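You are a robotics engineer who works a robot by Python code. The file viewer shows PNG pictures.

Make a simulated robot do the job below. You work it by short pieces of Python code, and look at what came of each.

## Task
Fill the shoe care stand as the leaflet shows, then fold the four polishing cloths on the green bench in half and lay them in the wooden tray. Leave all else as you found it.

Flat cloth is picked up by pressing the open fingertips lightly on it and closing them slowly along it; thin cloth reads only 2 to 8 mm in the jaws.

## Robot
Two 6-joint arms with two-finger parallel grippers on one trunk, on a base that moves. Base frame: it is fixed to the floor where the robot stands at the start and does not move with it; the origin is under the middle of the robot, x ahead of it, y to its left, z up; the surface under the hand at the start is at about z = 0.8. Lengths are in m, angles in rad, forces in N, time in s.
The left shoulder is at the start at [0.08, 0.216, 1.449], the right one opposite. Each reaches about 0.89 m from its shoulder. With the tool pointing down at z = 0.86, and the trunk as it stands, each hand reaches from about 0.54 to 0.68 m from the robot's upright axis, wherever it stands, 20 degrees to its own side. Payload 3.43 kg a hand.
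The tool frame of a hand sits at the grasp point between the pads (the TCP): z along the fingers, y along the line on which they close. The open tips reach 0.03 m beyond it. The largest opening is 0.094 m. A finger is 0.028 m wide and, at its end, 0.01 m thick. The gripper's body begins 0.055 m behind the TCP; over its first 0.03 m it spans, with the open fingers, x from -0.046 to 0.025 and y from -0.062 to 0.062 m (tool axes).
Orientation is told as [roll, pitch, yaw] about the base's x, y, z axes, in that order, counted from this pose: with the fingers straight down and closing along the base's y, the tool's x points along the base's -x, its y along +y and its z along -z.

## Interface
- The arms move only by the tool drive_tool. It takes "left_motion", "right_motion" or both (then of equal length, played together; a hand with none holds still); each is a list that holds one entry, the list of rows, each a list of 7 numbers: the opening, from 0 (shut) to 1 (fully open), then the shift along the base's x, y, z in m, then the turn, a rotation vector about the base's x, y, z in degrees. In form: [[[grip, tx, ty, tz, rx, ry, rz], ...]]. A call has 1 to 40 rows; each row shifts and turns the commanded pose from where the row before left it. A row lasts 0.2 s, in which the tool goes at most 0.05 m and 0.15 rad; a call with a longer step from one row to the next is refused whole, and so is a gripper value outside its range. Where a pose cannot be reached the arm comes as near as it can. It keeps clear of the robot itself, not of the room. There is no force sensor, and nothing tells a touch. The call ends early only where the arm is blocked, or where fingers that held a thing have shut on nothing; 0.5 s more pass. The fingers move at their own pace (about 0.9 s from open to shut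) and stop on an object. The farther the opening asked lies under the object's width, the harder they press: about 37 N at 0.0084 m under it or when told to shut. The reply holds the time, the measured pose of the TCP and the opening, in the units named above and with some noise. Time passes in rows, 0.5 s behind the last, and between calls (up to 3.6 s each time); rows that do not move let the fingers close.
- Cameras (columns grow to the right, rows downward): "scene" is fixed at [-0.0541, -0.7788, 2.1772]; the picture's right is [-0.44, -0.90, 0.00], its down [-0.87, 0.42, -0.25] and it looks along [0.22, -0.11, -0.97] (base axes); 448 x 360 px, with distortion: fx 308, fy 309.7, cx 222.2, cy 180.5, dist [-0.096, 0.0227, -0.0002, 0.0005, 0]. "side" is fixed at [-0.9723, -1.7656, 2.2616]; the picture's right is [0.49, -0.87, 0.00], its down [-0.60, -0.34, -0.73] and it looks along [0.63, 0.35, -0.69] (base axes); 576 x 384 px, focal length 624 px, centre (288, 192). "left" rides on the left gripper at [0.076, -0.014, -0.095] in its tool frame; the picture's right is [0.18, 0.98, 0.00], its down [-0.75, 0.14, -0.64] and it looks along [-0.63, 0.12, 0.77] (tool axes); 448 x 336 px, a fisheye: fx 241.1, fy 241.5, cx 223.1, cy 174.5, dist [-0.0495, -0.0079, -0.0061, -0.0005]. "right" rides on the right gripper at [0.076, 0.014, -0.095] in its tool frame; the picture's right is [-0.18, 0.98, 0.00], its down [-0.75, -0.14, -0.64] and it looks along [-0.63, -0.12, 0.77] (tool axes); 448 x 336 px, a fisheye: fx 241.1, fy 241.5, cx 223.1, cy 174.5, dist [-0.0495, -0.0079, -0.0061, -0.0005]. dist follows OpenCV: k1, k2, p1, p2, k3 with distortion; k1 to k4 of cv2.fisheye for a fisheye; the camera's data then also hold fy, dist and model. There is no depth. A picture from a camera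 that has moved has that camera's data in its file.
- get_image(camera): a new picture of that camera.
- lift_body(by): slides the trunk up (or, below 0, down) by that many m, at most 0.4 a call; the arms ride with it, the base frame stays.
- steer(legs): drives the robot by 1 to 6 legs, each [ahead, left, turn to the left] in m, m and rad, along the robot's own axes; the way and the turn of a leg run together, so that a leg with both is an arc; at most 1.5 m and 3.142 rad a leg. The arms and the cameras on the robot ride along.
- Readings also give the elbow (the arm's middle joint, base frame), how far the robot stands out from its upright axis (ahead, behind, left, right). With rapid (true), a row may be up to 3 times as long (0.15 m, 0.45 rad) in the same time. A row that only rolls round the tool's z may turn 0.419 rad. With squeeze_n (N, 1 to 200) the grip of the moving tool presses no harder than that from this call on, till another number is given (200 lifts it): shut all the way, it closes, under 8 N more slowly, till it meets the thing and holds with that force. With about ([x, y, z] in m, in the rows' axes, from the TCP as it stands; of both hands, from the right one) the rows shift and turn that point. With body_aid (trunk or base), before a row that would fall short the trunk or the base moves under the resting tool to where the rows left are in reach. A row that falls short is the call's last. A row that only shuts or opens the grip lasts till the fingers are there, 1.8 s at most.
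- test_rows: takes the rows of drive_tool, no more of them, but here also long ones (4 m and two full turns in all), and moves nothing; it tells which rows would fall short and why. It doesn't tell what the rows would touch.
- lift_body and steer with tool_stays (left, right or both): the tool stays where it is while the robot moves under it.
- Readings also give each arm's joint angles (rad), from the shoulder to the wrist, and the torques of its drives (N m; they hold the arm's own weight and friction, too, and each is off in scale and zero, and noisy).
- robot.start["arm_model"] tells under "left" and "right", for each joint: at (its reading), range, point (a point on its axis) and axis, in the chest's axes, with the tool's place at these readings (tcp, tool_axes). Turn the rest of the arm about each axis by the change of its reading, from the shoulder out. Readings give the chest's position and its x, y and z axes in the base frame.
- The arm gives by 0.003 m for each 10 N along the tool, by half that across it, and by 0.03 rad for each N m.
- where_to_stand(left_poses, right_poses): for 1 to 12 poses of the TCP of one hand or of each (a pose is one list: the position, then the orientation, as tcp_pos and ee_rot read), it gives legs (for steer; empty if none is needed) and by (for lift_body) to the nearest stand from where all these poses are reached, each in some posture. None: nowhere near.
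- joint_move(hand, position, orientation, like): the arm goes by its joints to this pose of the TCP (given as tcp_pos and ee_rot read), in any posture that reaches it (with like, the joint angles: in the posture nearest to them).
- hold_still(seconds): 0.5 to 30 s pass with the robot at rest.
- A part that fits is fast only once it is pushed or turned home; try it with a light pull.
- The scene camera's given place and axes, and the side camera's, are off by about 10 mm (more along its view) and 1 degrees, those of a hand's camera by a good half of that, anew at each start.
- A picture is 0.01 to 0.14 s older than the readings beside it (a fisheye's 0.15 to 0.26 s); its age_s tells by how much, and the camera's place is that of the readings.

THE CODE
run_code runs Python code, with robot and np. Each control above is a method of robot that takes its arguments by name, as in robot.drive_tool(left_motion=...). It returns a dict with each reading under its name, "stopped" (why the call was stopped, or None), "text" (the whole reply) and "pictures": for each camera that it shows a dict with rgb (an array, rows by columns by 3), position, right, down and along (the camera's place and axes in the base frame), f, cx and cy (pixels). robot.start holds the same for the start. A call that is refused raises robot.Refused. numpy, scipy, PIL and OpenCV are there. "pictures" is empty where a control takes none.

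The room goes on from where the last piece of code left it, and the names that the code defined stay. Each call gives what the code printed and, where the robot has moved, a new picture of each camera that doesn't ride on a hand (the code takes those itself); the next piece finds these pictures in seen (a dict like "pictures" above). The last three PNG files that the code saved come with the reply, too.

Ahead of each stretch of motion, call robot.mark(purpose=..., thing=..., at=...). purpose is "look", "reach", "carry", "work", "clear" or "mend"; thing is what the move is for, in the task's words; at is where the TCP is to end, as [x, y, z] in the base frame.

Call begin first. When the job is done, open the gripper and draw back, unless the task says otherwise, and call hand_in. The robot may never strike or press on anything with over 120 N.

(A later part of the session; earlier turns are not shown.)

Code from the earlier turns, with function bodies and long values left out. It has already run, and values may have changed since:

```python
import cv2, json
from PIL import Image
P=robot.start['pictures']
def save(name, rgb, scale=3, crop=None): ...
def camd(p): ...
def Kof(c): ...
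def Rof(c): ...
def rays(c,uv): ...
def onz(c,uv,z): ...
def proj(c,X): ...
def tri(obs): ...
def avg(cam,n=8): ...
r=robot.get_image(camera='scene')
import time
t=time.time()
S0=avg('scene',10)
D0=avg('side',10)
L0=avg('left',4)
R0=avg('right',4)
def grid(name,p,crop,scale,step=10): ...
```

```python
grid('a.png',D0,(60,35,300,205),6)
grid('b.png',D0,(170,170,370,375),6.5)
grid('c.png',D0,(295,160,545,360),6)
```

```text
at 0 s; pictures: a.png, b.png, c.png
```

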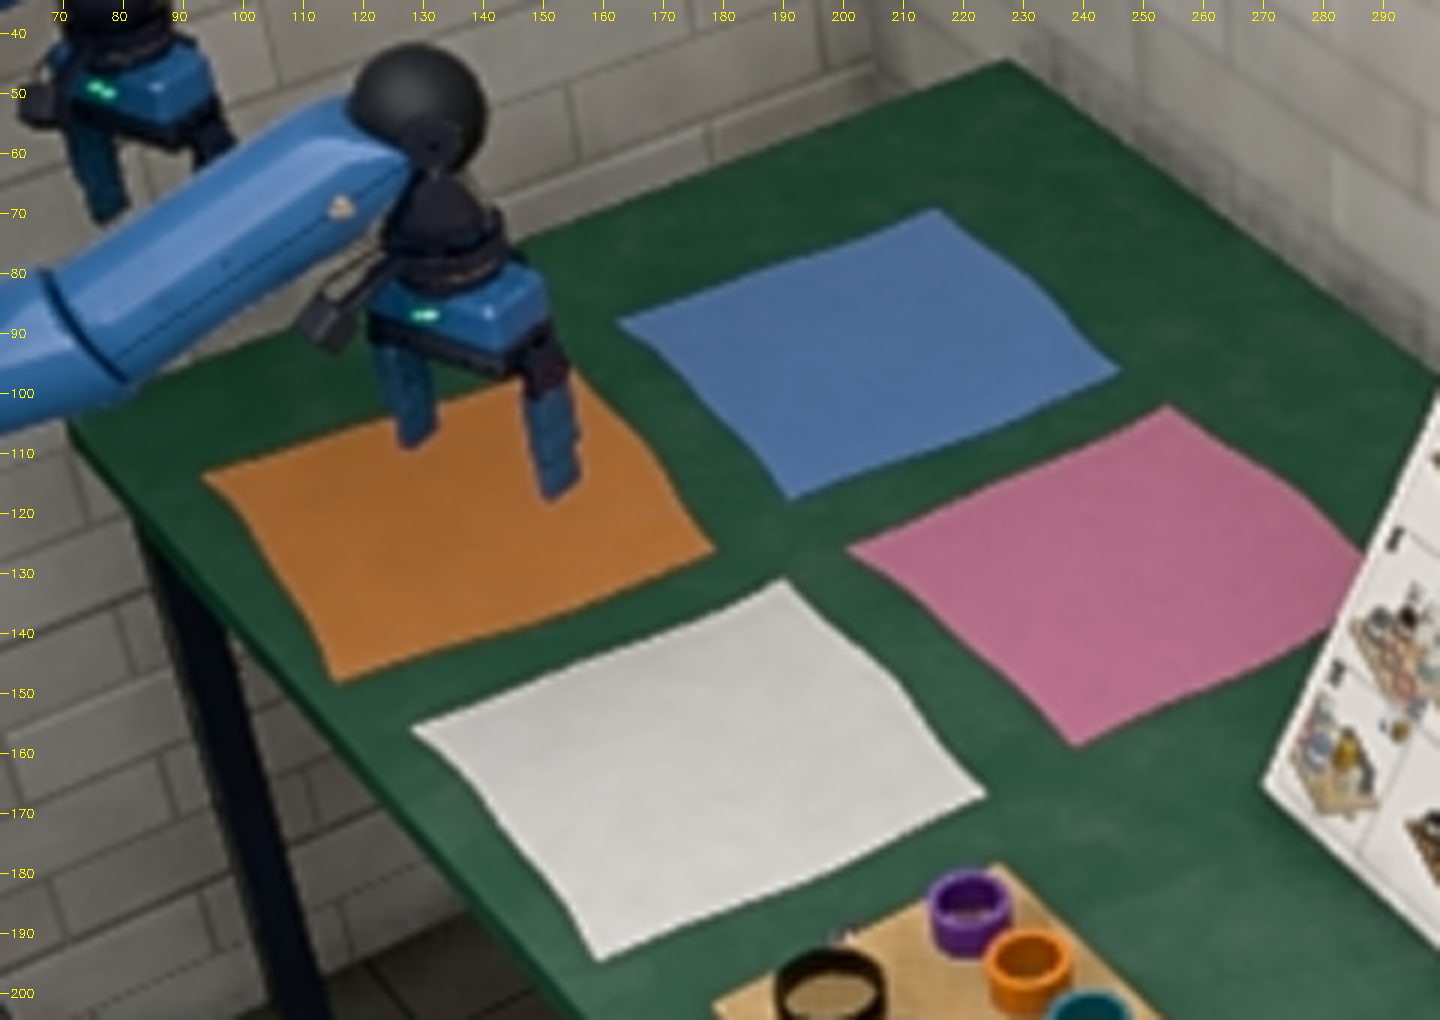

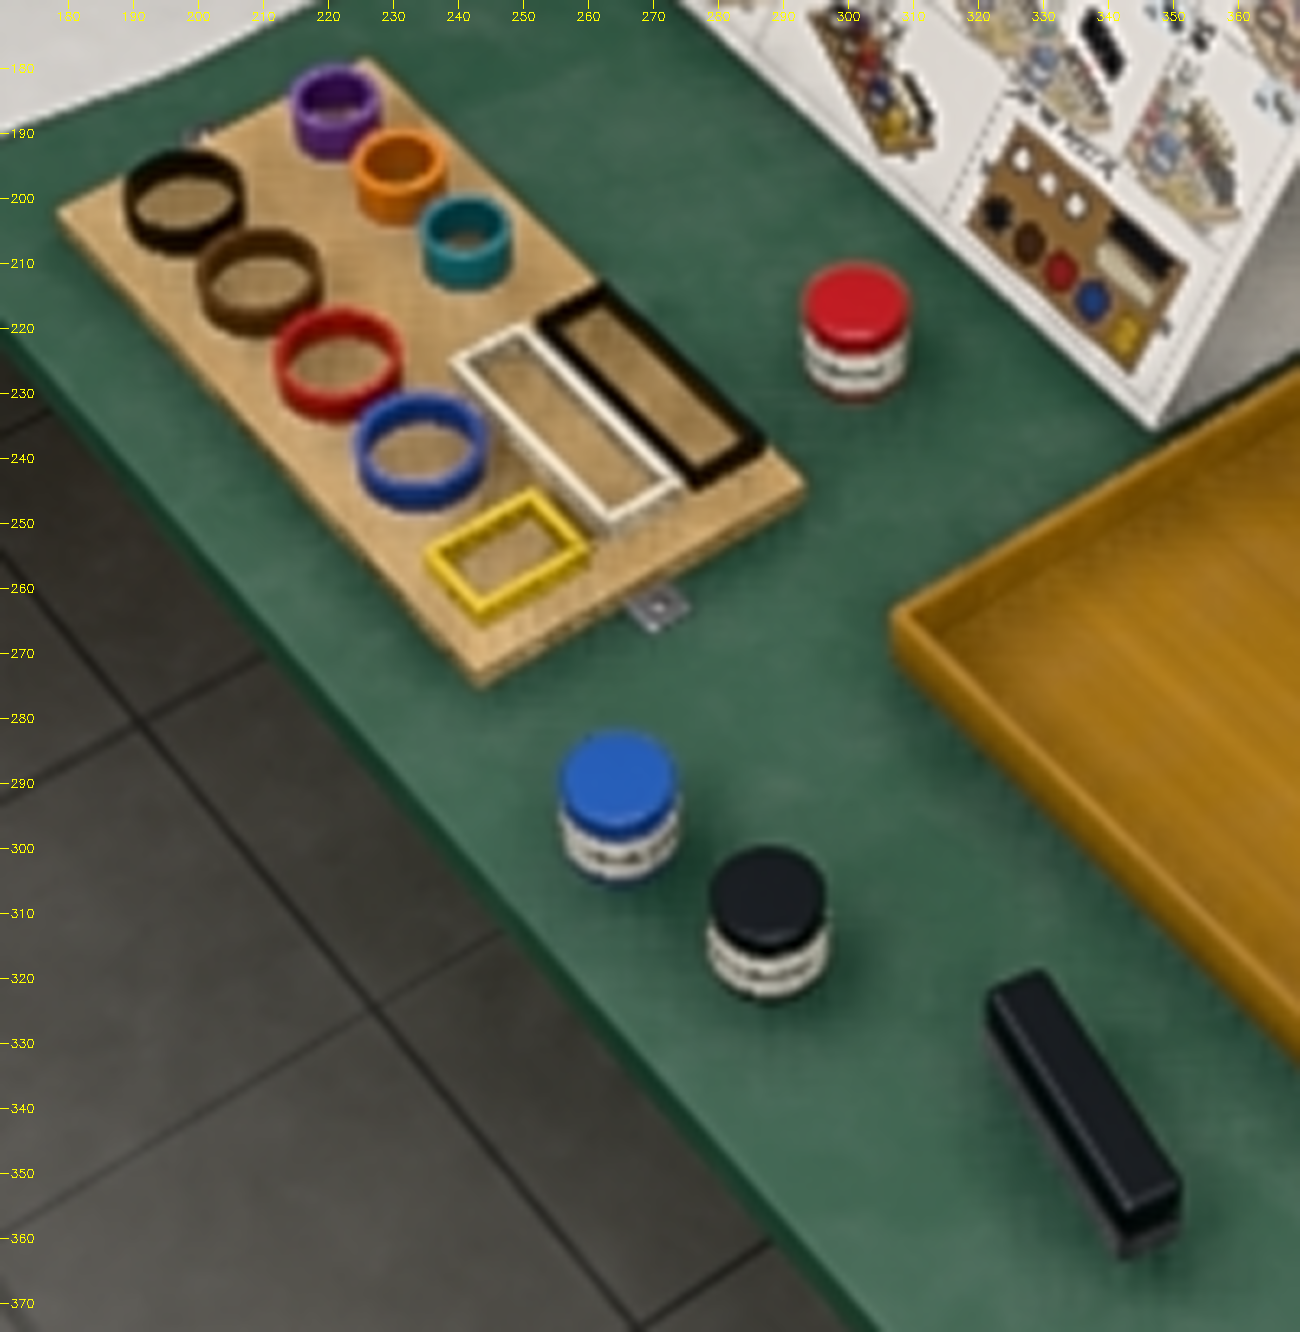

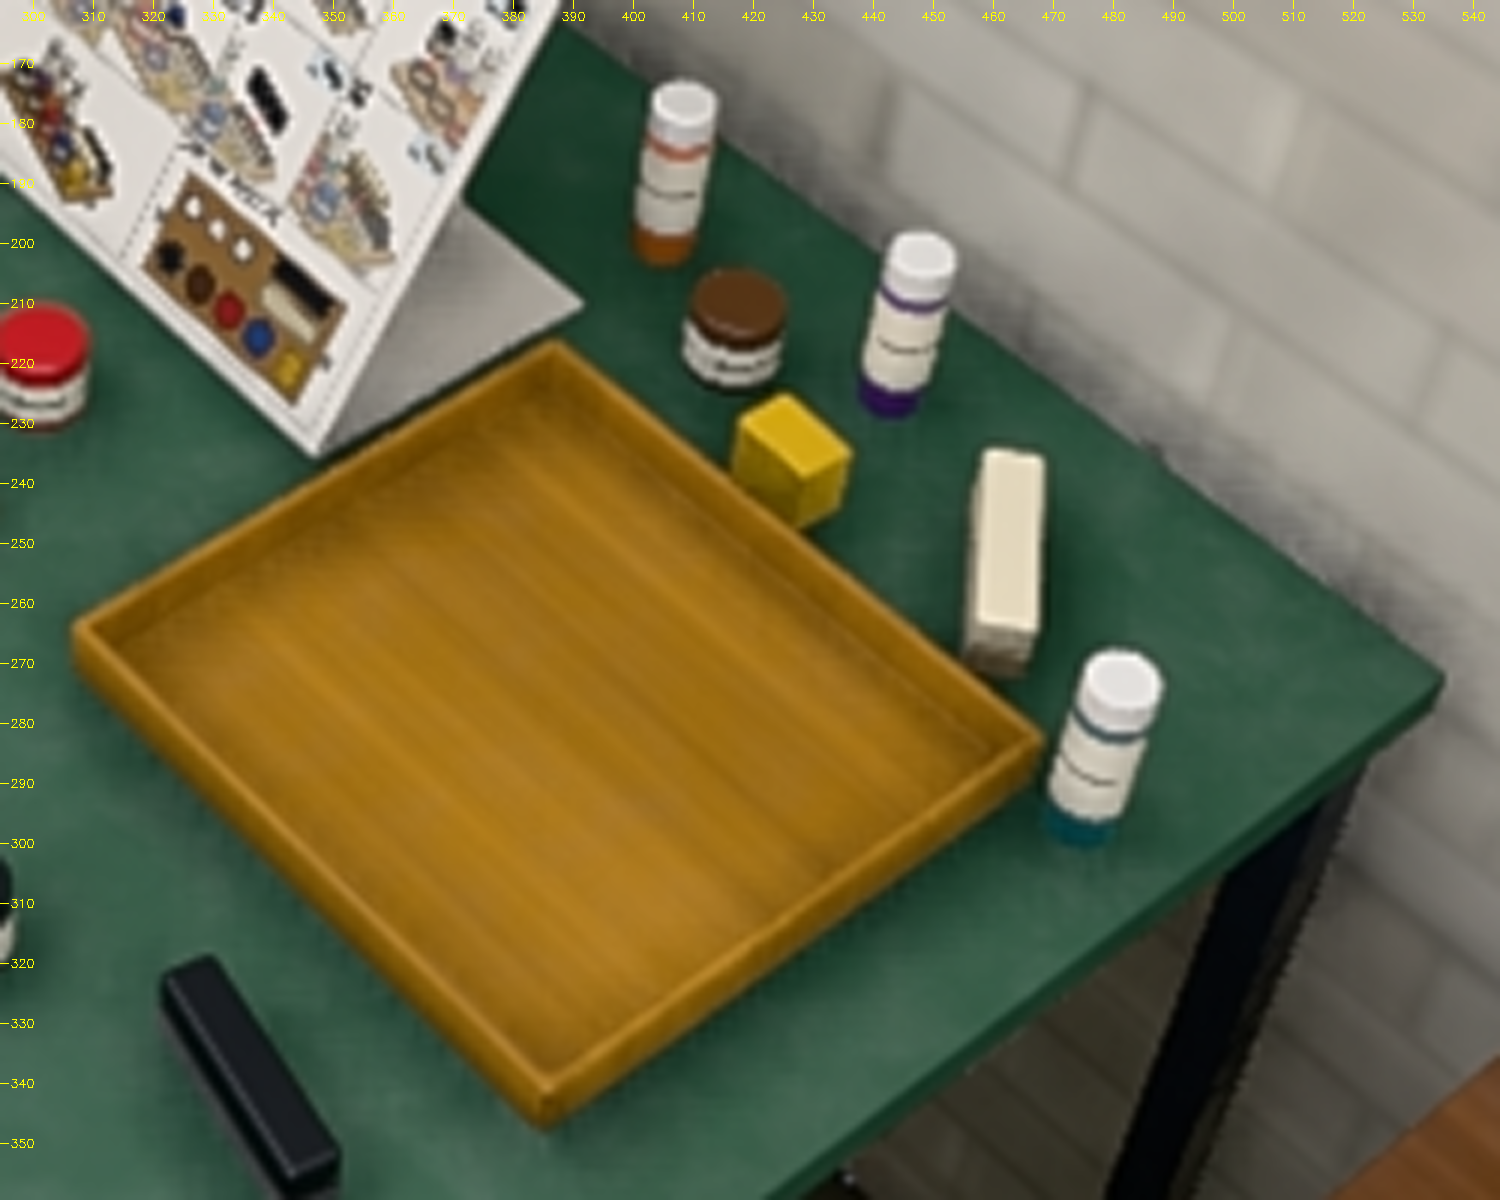

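```python
grid('a.png',L0,(0,0,448,260),3.5,20)
grid('b.png',R0,(0,0,448,260),3.5,20)
print(camd(L0));print(camd(R0))
```

```text
{'position': array([ 0.3754, -0.1042,  1.0695]), 'right': array([-0.185 ,  0.9827,  0.0033]), 'down': array([0.7536, 0.1397, 0.6423]), 'along': array([ 0.6307,  0.1213, -0.7665]), 'f': 241.1, 'cx': 223.1, 'cy': 174.5, 'fy': 241.5, 'dist': array([-0.0495, -0.0079, -0.0061, -0.0005]), 'model': 'fisheye', 'age_s': 0.214}
{'position': array([ 0.2717, -0.4176,  1.0756]), 'right': array([0.1835, 0.9831, 0.0016]), 'down': array([ 0.7538, -0.1417,  0.6417]), 'along': array([ 0.631 , -0.1166, -0.767 ]), 'f': 241.1, 'cx': 223.1, 'cy': 174.5, 'fy': 241.5, 'dist': array([-0.0495, -0.0079, -0.0061, -0.0005]), 'model': 'fisheye', 'age_s': 0.206}
at 0 s; pictures: a.png, b.png
```

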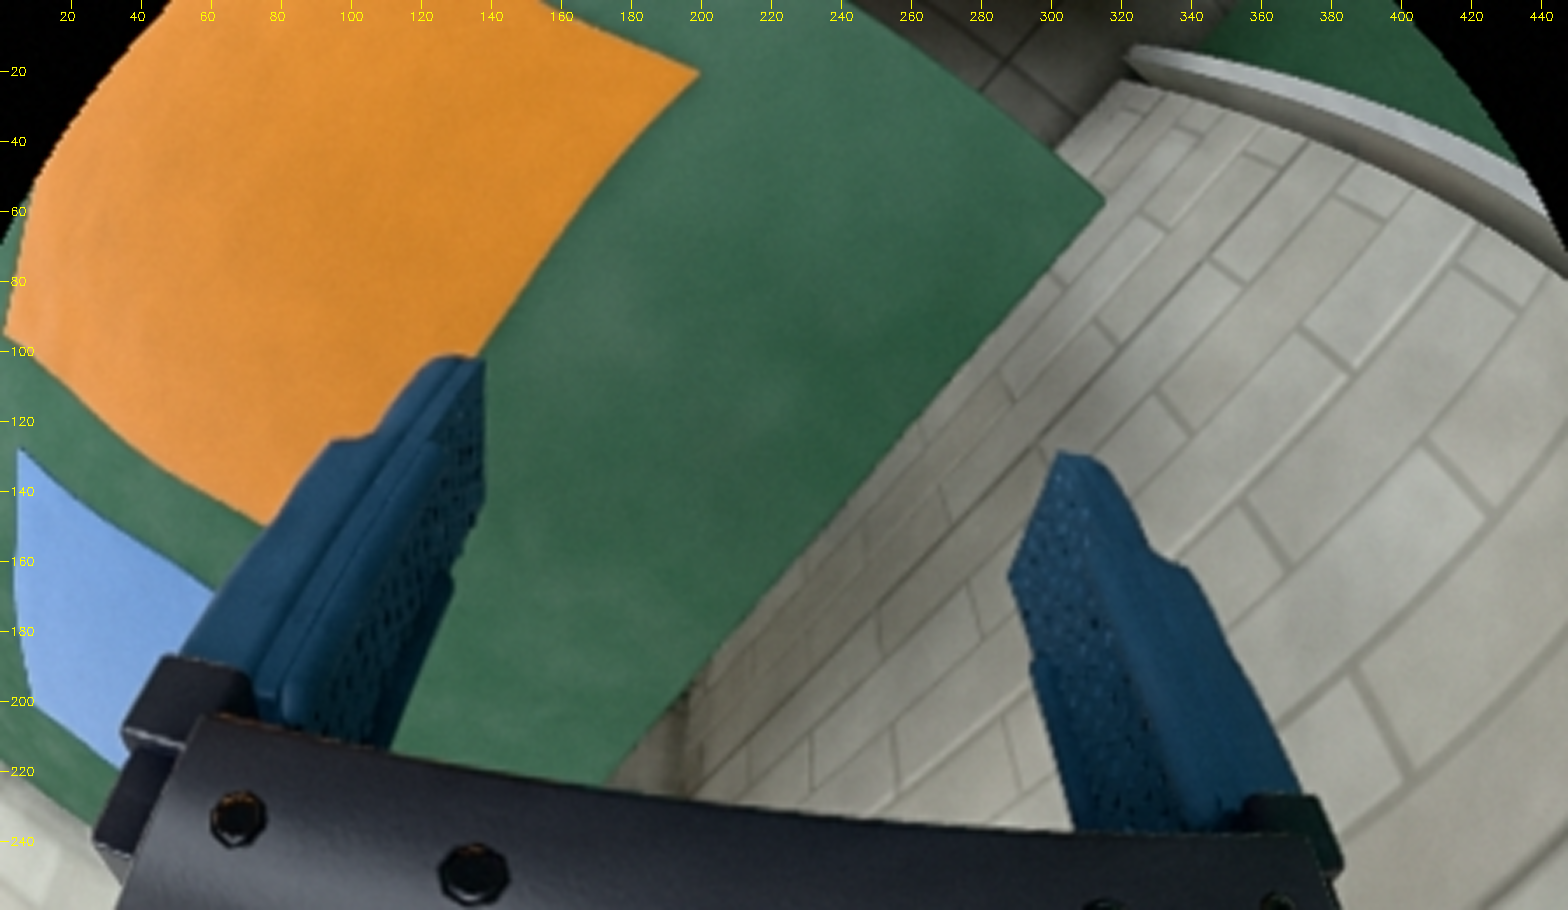

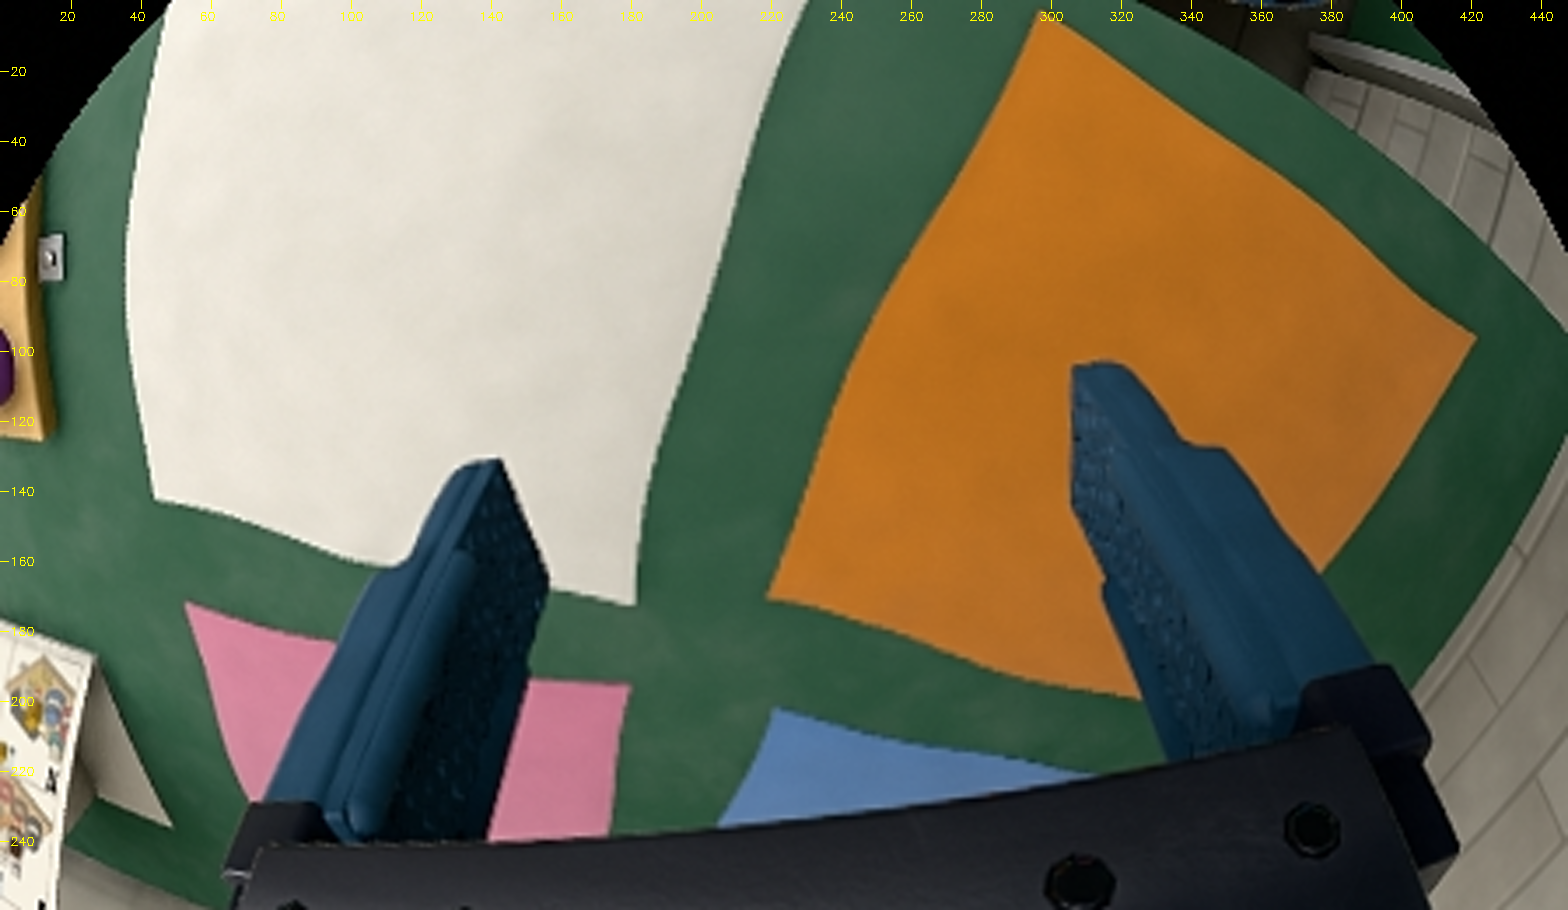

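```python
from scipy.spatial.transform import Rotation as Rot
from scipy.optimize import least_squares
def px(o,s,X,Y): return (X/s+o[0]-.5, Y/s+o[1]-.5)
VIEWS={'S0':('scene',S0),'D0':('side',D0),'L0':('left',L0),'R0':('right',R0)}
OBS=[]
def add(v,o,s,d):
    for n,(X,Y) in d.items(): OBS.append((v,n,px(o,s,X,Y)))
# naming: N near, F far, L left, R right ; t_ = on the bench top
add('S0',(20,75),7,dict(t_bFL=(170,131),t_bNL=(55,1164),t_blFL=(336,315),t_blFR=(670,303),t_blNR=(636,648),t_blNL=(287,653),
 t_pFL=(742,296),t_pFR=(1091,268),t_pNR=(1099,612),t_pNL=(734,641),t_oFL=(307,719),t_oFR=(658,739),t_oNR=(602,1121),t_oNL=(238,1092),
 t_wFL=(735,707),t_wFR=(1106,706),t_wNR=(1090,1089),t_wNL=(706,1091)))
add('S0',(180,160),7,dict(t_bNR=(1479,459),sFL=(88,152),sFR=(668,126),sNR=(693,412),sNL=(96,442),jblue=(875,397),jblack=(1010,365),tabL=(77,298),tabR=(696,271)))
add('S0',(270,68),9,dict(t_bFR=(853,90),cor=(122,150),cpu=(417,122),cte=(919,346),jbrown=(268,267),trFL=(194,426),trFR=(806,408),trNR=(906,997),trNL=(251,1034)))
add('S0',(185,80),12,dict(lTL=(83,128),lTR=(1320,92),lBR=(1215,783),lBL=(157,817)))
add('S0',(170,65),5,dict(jred=(464,480)))
add('D0',(60,35),6,dict(t_bFL=(1006,58),t_blFL=(935,207),t_blFR=(1122,370),t_blNR=(790,501),t_blNL=(615,322),t_pFL=(1168,404),t_pNR=(1075,748),t_pNL=(845,549),
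 t_oFR=(717,549),t_oNR=(338,685),t_oNL=(201,476),t_wFL=(784,577),t_wFR=(988,794),t_wNR=(598,962),t_wNL=(410,728)))
add('D0',(170,170),6.5,dict(sFL=(368,57),sFR=(806,484),sNR=(481,677),sNL=(56,210),jblue=(618,777),jblack=(768,892),jred=(856,301),tabR=(657,607)))
add('D0',(295,160),6,dict(t_bFR=(1446,678),cor=(685,102),cpu=(921,254),cte=(1122,677),jbrown=(738,300),trFL=(555,339),trFR=(1044,738),trNR=(545,1100),trNL=(71,626)))
add('D0',(265,85),8,dict(lTL=(320,37),lTR=(1013,552),lBR=(663,1213),lBL=(41,648)))
add('L0',(0,0),3.5,dict(t_oNL=(701,72),t_oFR=(3,335),t_blNR=(19,446),t_bNL=(1106,201)))
add('R0',(0,0),3.5,dict(t_oNR=(1040,9),t_oNL=(1478,337),t_oFR=(766,599),t_wFL=(636,606),t_wFR=(154,499),t_pNR=(184,601),t_pNL=(631,685),t_blNR=(775,707),tabL=(51,258),lBL=(96,655)))
CORR={k:np.zeros(6) for k in ['scene','side','left','right']}
def corr(c,x):
    R=Rof(c); c2=dict(c); c2['position']=np.array(c['position'])+x[:3]@R
    u,_,vt=np.linalg.svd(R); R=u@vt
    R2=Rot.from_rotvec(x[3:6]).as_matrix()@R
    c2['right'],c2['down'],c2['along']=R2
    return c2
def cc(cam,p): return corr(p,CORR[cam])
PTS={}; ZT=0.8
EXTRA=[]
def bundle(verbose=True):
    global ZT
    names=sorted({n for _,n,_ in OBS}); names=[n for n in names if n.startswith('t_') or sum(1 for o in OBS if o[1]==n)>1]
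    X0=[]
    for n in names:
        ob=[(cc(*VIEWS[v]),uv) for v,m,uv in OBS if m==n]
        X0.append(PTS[n] if n in PTS else (onz(ob[0][0],ob[0][1],0.8)[0] if n.startswith('t_') else tri(ob)[0]))
    cams=list(CORR); idx={n:i for i,n in enumerate(names)}
    byv={v:[(idx[n],uv) for w,n,uv in OBS if w==v and n in idx] for v in VIEWS}
    tm=np.array([n.startswith('t_') for n in names])
    def res(x,split=False):
        X=x[25:].reshape(-1,3); out=[];d={}
        for v,l in byv.items():
            if not l: continue
            cam,p=VIEWS[v]; k=cams.index(cam); c=corr(p,x[6*k:6*k+6])
            e=proj(c,X[[i for i,_ in l]])-np.array([uv for _,uv in l]); d[v]=e
            out.append(e.ravel()/(0.35 if cam in('scene','side') else 0.6))
        for k,cam in enumerate(cams):
            s=np.array([.008,.008,.014,.012,.012,.012]) if k<2 else np.array([.004,.004,.004,.007,.007,.007])
            out.append(x[6*k:6*k+6]/s)
        out.append((X[tm,2]-x[24])/0.001); out.append([(x[24]-.8)/.02])
        for f in EXTRA: out.append(f({c:x[6*k:6*k+6] for k,c in enumerate(cams)},dict(zip(names,X)),x[24]))
        return d if split else np.concatenate(out)
    x0=np.r_[np.concatenate([CORR[c] for c in cams]),ZT,np.ravel(X0)]
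    s=least_squares(res,x0,loss='soft_l1',f_scale=2,x_scale=0.01)
    for k,c in enumerate(cams): CORR[c]=s.x[6*k:6*k+6]
    ZT=s.x[24]
    for n,X in zip(names,s.x[25:].reshape(-1,3)): PTS[n]=X
    if verbose:
        for v,e in res(s.x,True).items():
            print(v,len(e),'rms',np.sqrt((e**2).mean()).round(2),[(names[byv[v][i][0]],e[i].round(1).tolist()) for i in range(len(e)) if np.abs(e[i]).max()>1.3])
        print(CORR,'ZT',ZT)
bundle()
a=PTS['t_bNL']-PTS['t_bNR']; b=PTS['t_bFL']-PTS['t_bFR']
TH=np.arctan2((a+b)[1],(a+b)[0])-np.pi/2; print('TH',TH,np.degrees(TH))
RB=Rot.from_euler('z',TH).as_matrix()
def B(X): return np.asarray(X)@RB      # base -> bench
def W(U): return np.asarray(U)@RB.T    # bench -> base
for n in PTS: print(n,B(PTS[n]))
```

```text
S0 41 rms 0.12 []
D0 36 rms 0.13 []
L0 4 rms 0.23 []
R0 10 rms 0.15 []
{'scene': array([ 0.0004, -0.0032, -0.0091,  0.005 ,  0.005 , -0.0089]), 'side': array([-0.004 , -0.0051,  0.003 ,  0.0029,  0.0013, -0.0053]), 'left': array([ 0.0018, -0.0013,  0.0017,  0.0007,  0.0011, -0.0013]), 'right': array([-0.003 ,  0.0001, -0.0003,  0.0037, -0.0018,  0.0084])} ZT 0.8049365404306211
TH -0.41307864640253555 -23.667663045842172
cor [ 1.0262 -1.0457  0.9127]
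cpu [ 1.0376 -1.2029  0.9135]
cte [ 0.9005 -1.4494  0.9149]
jblack [ 0.4333 -1.1801  0.8533]
jblue [ 0.4181 -1.0924  0.8537]
jbrown [ 0.989  -1.1321  0.8533]
jred [ 0.6791 -0.9274  0.8518]
lBL [ 0.7709 -0.6309  0.8081]
lBR [ 0.7665 -1.0522  0.8069]
lTL [ 0.9229 -0.632   1.069 ]
lTR [ 0.9169 -1.0531  1.0701]
sFL [ 0.6058 -0.6033  0.8191]
sFR [ 0.6052 -0.9837  0.8194]
sNL [ 0.4165 -0.6038  0.8193]
sNR [ 0.4181 -0.9842  0.8162]
t_bFL [1.1138 0.1661 0.8048]
t_bFR [ 1.1167 -1.5023  0.8047]
t_bNL [0.3637 0.1703 0.8049]
t_bNR [ 0.3608 -1.5021  0.8049]
t_blFL [0.9574 0.0215 0.8051]
t_blFR [ 0.9497 -0.2255  0.805 ]
t_blNL [0.7061 0.0343 0.805 ]
t_blNR [ 0.6969 -0.2133  0.8042]
t_oFL [0.6579 0.0158 0.8049]
t_oFR [ 0.6328 -0.2322  0.8057]
t_oNL [0.4067 0.0437 0.8051]
t_oNR [ 0.3815 -0.2033  0.8043]
t_pFL [ 0.9517 -0.2771  0.805 ]
t_pFR [ 0.9585 -0.5263  0.8049]
t_pNL [ 0.6979 -0.2812  0.8051]
t_pNR [ 0.7057 -0.5308  0.8048]
t_wFL [ 0.6509 -0.2842  0.8052]
t_wFR [ 0.6409 -0.5349  0.8051]
t_wNL [ 0.3974 -0.2714  0.805 ]
t_wNR [ 0.3886 -0.5211  0.8049]
tabL [ 0.5116 -0.5929  0.8084]
tabR [ 0.5094 -0.9951  0.8097]
trFL [ 0.903  -1.0851  0.8396]
trFR [ 0.9021 -1.4207  0.8401]
trNL [ 0.5765 -1.0814  0.8374]
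trNR [ 0.5747 -1.4208  0.8386]
at 0 s; pictures: none, as the robot has not moved
```

```python
AM=robot.start['arm_model']
R_DOWN=np.diag([-1.,1,-1])
def rpy2R(e): return Rot.from_euler('xyz',e).as_matrix()@R_DOWN
def R2rpy(R): return Rot.from_matrix(R@R_DOWN).as_euler('xyz')
def ori(yaw,tilt=0,roll=0):
    # base-frame tool rotation: yaw (deg, from bench forward, + = left), tilt (deg, fingers swung forward), roll about the forward axis
    return (Rot.from_euler('z',TH+np.radians(yaw))*Rot.from_euler('y',-np.radians(tilt))*Rot.from_euler('x',np.radians(roll))).as_matrix()@R_DOWN
def rodr(a,t):
    K=np.array([[0,-a[2],a[1]],[a[2],0,-a[0]],[-a[1],a[0],0]]); return np.eye(3)+np.sin(t)*K+(1-np.cos(t))*K@K
def fk(hand,q):
    m=AM[hand]; R=np.eye(3); t=np.zeros(3); pts=[]; axs=[]
    for i in range(7):
        p=np.array(m['point'][i]); a=np.array(m['axis'][i]); pts.append(R@p+t); axs.append(R@a)
        if np.linalg.norm(a)<.5: continue
        Ri=rodr(a/np.linalg.norm(a),q[i]-m['at'][i]); t=R@(p-Ri@p)+t; R=R@Ri
    return R@np.array(m['tcp'])+t, R@np.array(m['tool_axes']).T, np.array(pts), np.array(axs)
def ik(hand,p,R,q0,it=60):
    q=np.array(q0,float); rg=np.array(AM[hand]['range'])
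    for _ in range(it):
        pp,RR,pts,axs=fk(hand,q)
        e=np.r_[p-pp,0.3*Rot.from_matrix(R@RR.T).as_rotvec()]
        if np.linalg.norm(e)<1e-5: break
        J=np.vstack([np.cross(axs,pp-pts).T,0.3*axs.T])
        dq=J.T@np.linalg.solve(J@J.T+1e-4*np.eye(6),e)
        dq*=min(1,0.4/max(1e-9,np.abs(dq).max()))
        q=np.clip(q+dq,rg[:,0],rg[:,1])
    return q,np.linalg.norm(e),pts
def chestT(stand):  # stand=(u,v,heading deg from bench fwd, chest z)
    return W([stand[0],stand[1],stand[3]]), Rot.from_euler('z',TH+np.radians(stand[2])).as_matrix()
def reach(hand,stand,U,R,q0=None):
    c,Rc=chestT(stand)
    p=Rc.T@(W(U)-c); Rl=Rc.T@R
    if q0 is None:
        w=p-0.205*Rl[:,2]-np.array(AM[hand]['point'][1]); az=np.arctan2(w[1],w[0])
        q0=[az if hand=='left' else -az,.5,0,1.2,0,-1.5,0]
    q,e,pts=ik(hand,p,Rl,q0)
    return q,e,B(pts@Rc.T+c)
for h in ['left','right']:
    print(fk(h,robot.start[h+'_joint angles'])[0])
def pose(U,R): return list(W(U))+list(R2rpy(R))
for tilt in [0,30,45,70]:
    r=robot.where_to_stand(right_poses=[pose([1.038,-1.203,0.89],ori(0,tilt))]); print(tilt,r['text'])
```

```text
[ 0.4518 -0.0895 -0.4741]
[ 0.3478 -0.4318 -0.4664]
0 legs: [[-0.3, -1.125, 0.0], [0.0, 0.0, 0.524]]
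by: -0.3
30 legs: [[-0.225, -1.05, 0.0]]
by: -0.3
45 legs: [[-0.225, -1.05, 0.0]]
by: -0.3
70 legs: [[-0.15, -0.825, 0.0]]
by: -0.4
at 0 s; pictures: scene, side
```

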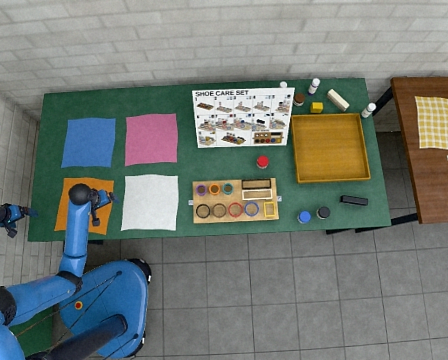

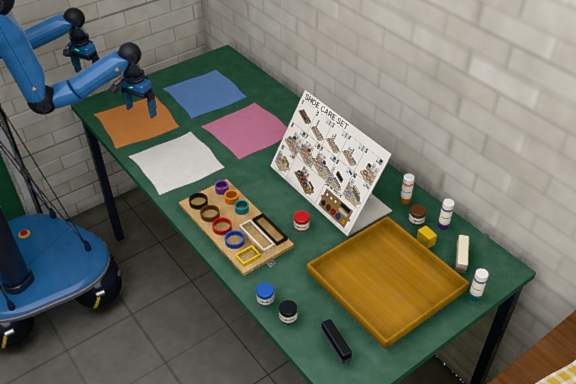

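```python
grid('a.png',S0,(0,200,170,360),7)
grid('b.png',D0,(0,0,170,384),3.5,20)
cS=cc('scene',S0);cD=cc('side',D0)
print('anchor',tri([(cS,(119,273)),(cD,(87,246))]))
print('anchor2',tri([(cS,(136,336)),(cD,(10,305))]))
print('estop',tri([(cS,(78,305)),(cD,(23.5,233))]))
for z in [0.2,.4,.6,.8,1.0,1.2,1.449]: print(z,proj(cS,[0,0,z]),proj(cD,[0,0,z]))
```

```text
anchor (array([ 0.137 , -0.1687,  0.3007]), [np.float64(0.001), np.float64(0.001)])
anchor2 (array([-0.2344, -0.1185,  0.3003]), [np.float64(0.001), np.float64(0.001)])
estop (array([0.0733, 0.1407, 0.28  ]), [np.float64(0.0005), np.float64(0.0005)])
0.2 [[108.3685 304.4146]] [[ 39.8842 268.5745]]
0.4 [[ 95.4318 309.5982]] [[ 26.0851 236.8949]]
0.6 [[ 79.3093 316.026 ]] [[ 10.6898 201.5508]]
0.8 [[ 58.6787 324.205 ]] [[ -6.5956 161.8675]]
1.0 [[ 31.3578 334.9767]] [[-26.142  116.9934]]
1.2 [[ -6.6312 349.9159]] [[-48.424  65.839]]
1.449 [[-83.763  380.8181]] [[-80.9392  -8.8084]]
at 0 s; pictures: a.png, b.png
```

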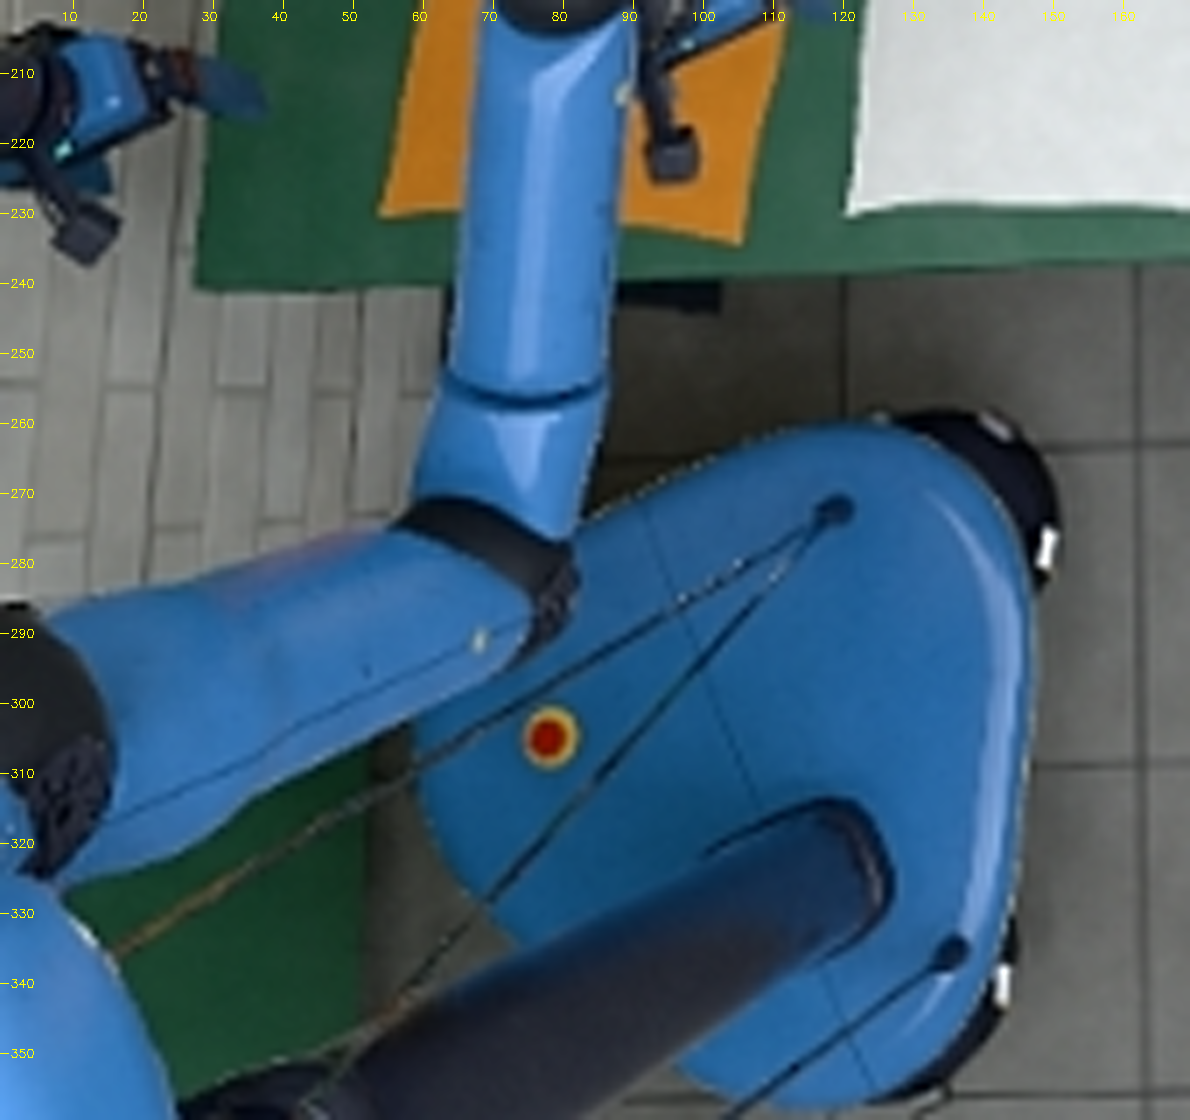

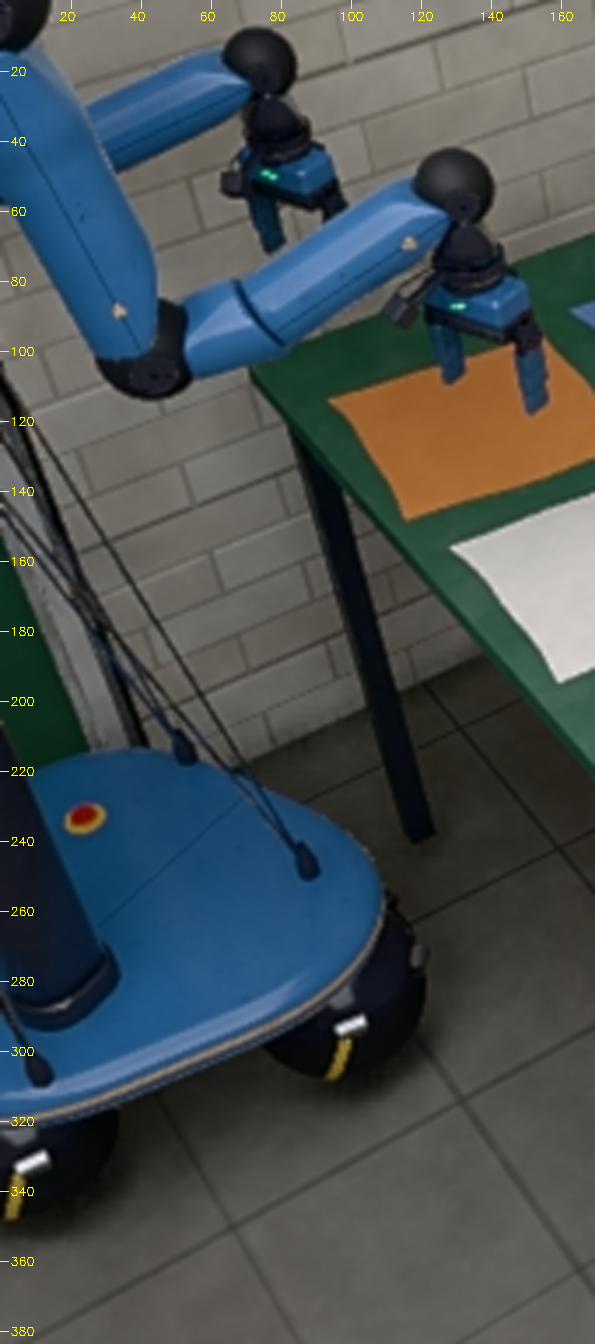

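```python
def plane(c,a,b):
    d=rays(c,[a,b]); n=np.cross(d[0],d[1]); return n/np.linalg.norm(n)
A=np.array([0.137,-0.1687,0.3007])
for s in [(17,335),(47,351)]:
    for d in [(9,115),(0,143)]:
        v=np.cross(plane(cS,(119,273),s),plane(cD,(87,246),d)); v/=v[2]
        print(s,d,A+v*0.5,A+v*0.9)
print('leg L',B(onz(cD,[(120,239),(117,240),(123,238)],0)),'leg R',B(onz(cS,[(326,233.5),(326,229.5)],0)))
print('wall left',B(onz(cD,[(70,219),(120,194)],0)))
print('wheel',onz(cS,[(150,275),(135,258),(144,340)],0.12))
print('deck',onz(cS,[(100,266),(120,260),(140,270),(148,295),(145,330),(125,357),(60,305)],0.25))
# rough parts
def t2(a,b): 
    X,e=tri([(cS,a),(cD,b)]); return B(X),e
o=(270,68);s=9;o2=(295,160);s2=6
for n,a,b in [('spFL',(384,311),(785,394)),('spFR',(473,311),(852,454)),('spNR',(477,366),(806,476)),('spNL',(386,366),(738,418)),
              ('wb1',(560,187),(1044,455)),('wb2',(716,335),(1038,630)),('wb3',(682,366),(977,626)),('wb4',(524,219),(985,449))]:
    print(n,t2(px(o,s,*a),px(o2,s2,*b)))
for n,a,b in [('bb1',(1143,247),(1043,969)),('bb2',(1314,271),(1179,1184)),('bb3',(1308,316),(1128,1209)),('bb4',(1137,290),(987,993)),
              ('pu',(150,208),(335,97)),('or',(242,204),(399,162)),('te',(335,200),(466,230)),('rk',(162,358),(184,192)),('rbr',(276,353),(260,270)),('rr',(389,348),(338,352)),('rb',(503,342),(421,440))]:
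    print(n,t2(px((180,160),7,*a),px((170,170),6.5,*b)))
```

```text
(17, 335) (9, 115) [ 0.0691 -0.1482  0.8007] [ 0.0148 -0.1318  1.2007]
(17, 335) (0, 143) [ 0.0567 -0.0199  0.8007] [-0.0075  0.0991  1.2007]
(47, 351) (9, 115) [ 0.0382 -0.2096  0.8007] [-0.0408 -0.2423  1.2007]
(47, 351) (0, 143) [ 0.0118 -0.1434  0.8007] [-0.0884 -0.1232  1.2007]
leg L [[0.399  0.1355 0.    ]
 [0.3844 0.1384 0.    ]
 [0.4136 0.1325 0.    ]] leg R [[ 0.3858 -1.4623  0.    ]
 [ 0.4138 -1.4656  0.    ]]
wall left [[0.2596 0.4137 0.    ]
 [0.5424 0.4265 0.    ]]
wheel [[ 0.0545 -0.291   0.12  ]
 [ 0.1971 -0.2441  0.12  ]
 [-0.2945 -0.0929  0.12  ]]
deck [[ 0.2317 -0.0583  0.25  ]
 [ 0.211  -0.1874  0.25  ]
 [ 0.1016 -0.2776  0.25  ]
 [-0.0545 -0.263   0.25  ]
 [-0.2303 -0.1647  0.25  ]
 [-0.3189  0.0063  0.25  ]
 [ 0.1225  0.2608  0.25  ]]
spFL (array([ 0.9621, -1.1929,  0.8495]), [np.float64(0.0003), np.float64(0.0003)])
spFR (array([ 0.9609, -1.2419,  0.8474]), [np.float64(0.0009), np.float64(0.0009)])
spNR (array([ 0.9284, -1.2393,  0.8494]), [np.float64(0.0), np.float64(0.0)])
spNL (array([ 0.9302, -1.19  ,  0.8494]), [np.float64(0.0001), np.float64(0.0001)])
wb1 (array([ 1.0362, -1.3019,  0.847 ]), [np.float64(0.0008), np.float64(0.0008)])
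wb2 (array([ 0.9461, -1.3763,  0.8446]), [np.float64(0.0012), np.float64(0.0012)])
wb3 (array([ 0.9284, -1.3551,  0.8416]), [np.float64(0.0002), np.float64(0.0002)])
wb4 (array([ 1.018 , -1.2796,  0.8447]), [np.float64(0.0003), np.float64(0.0003)])
bb1 (array([ 0.504 , -1.2776,  0.8472]), [np.float64(0.0005), np.float64(0.0005)])
bb2 (array([ 0.4824, -1.3887,  0.8456]), [np.float64(0.0011), np.float64(0.0011)])
bb3 (array([ 0.457 , -1.383 ,  0.8425]), [np.float64(0.0019), np.float64(0.0019)])
bb4 (array([ 0.4779, -1.2712,  0.8449]), [np.float64(0.0005), np.float64(0.0005)])
pu (array([ 0.5607, -0.6446,  0.846 ]), [np.float64(0.0001), np.float64(0.0001)])
or (array([ 0.5611, -0.7033,  0.844 ]), [np.float64(0.0002), np.float64(0.0002)])
te (array([ 0.5614, -0.7627,  0.842 ]), [np.float64(0.0003), np.float64(0.0003)])
rk (array([ 0.4663, -0.6488,  0.8369]), [np.float64(0.0004), np.float64(0.0004)])
rbr (array([ 0.4662, -0.7209,  0.8387]), [np.float64(0.0007), np.float64(0.0007)])
rr (array([ 0.466 , -0.7922,  0.8395]), [np.float64(0.0007), np.float64(0.0007)])
rb (array([ 0.4663, -0.8642,  0.8389]), [np.float64(0.0006), np.float64(0.0006)])
at 0 s; pictures: none, as the robot has not moved
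```

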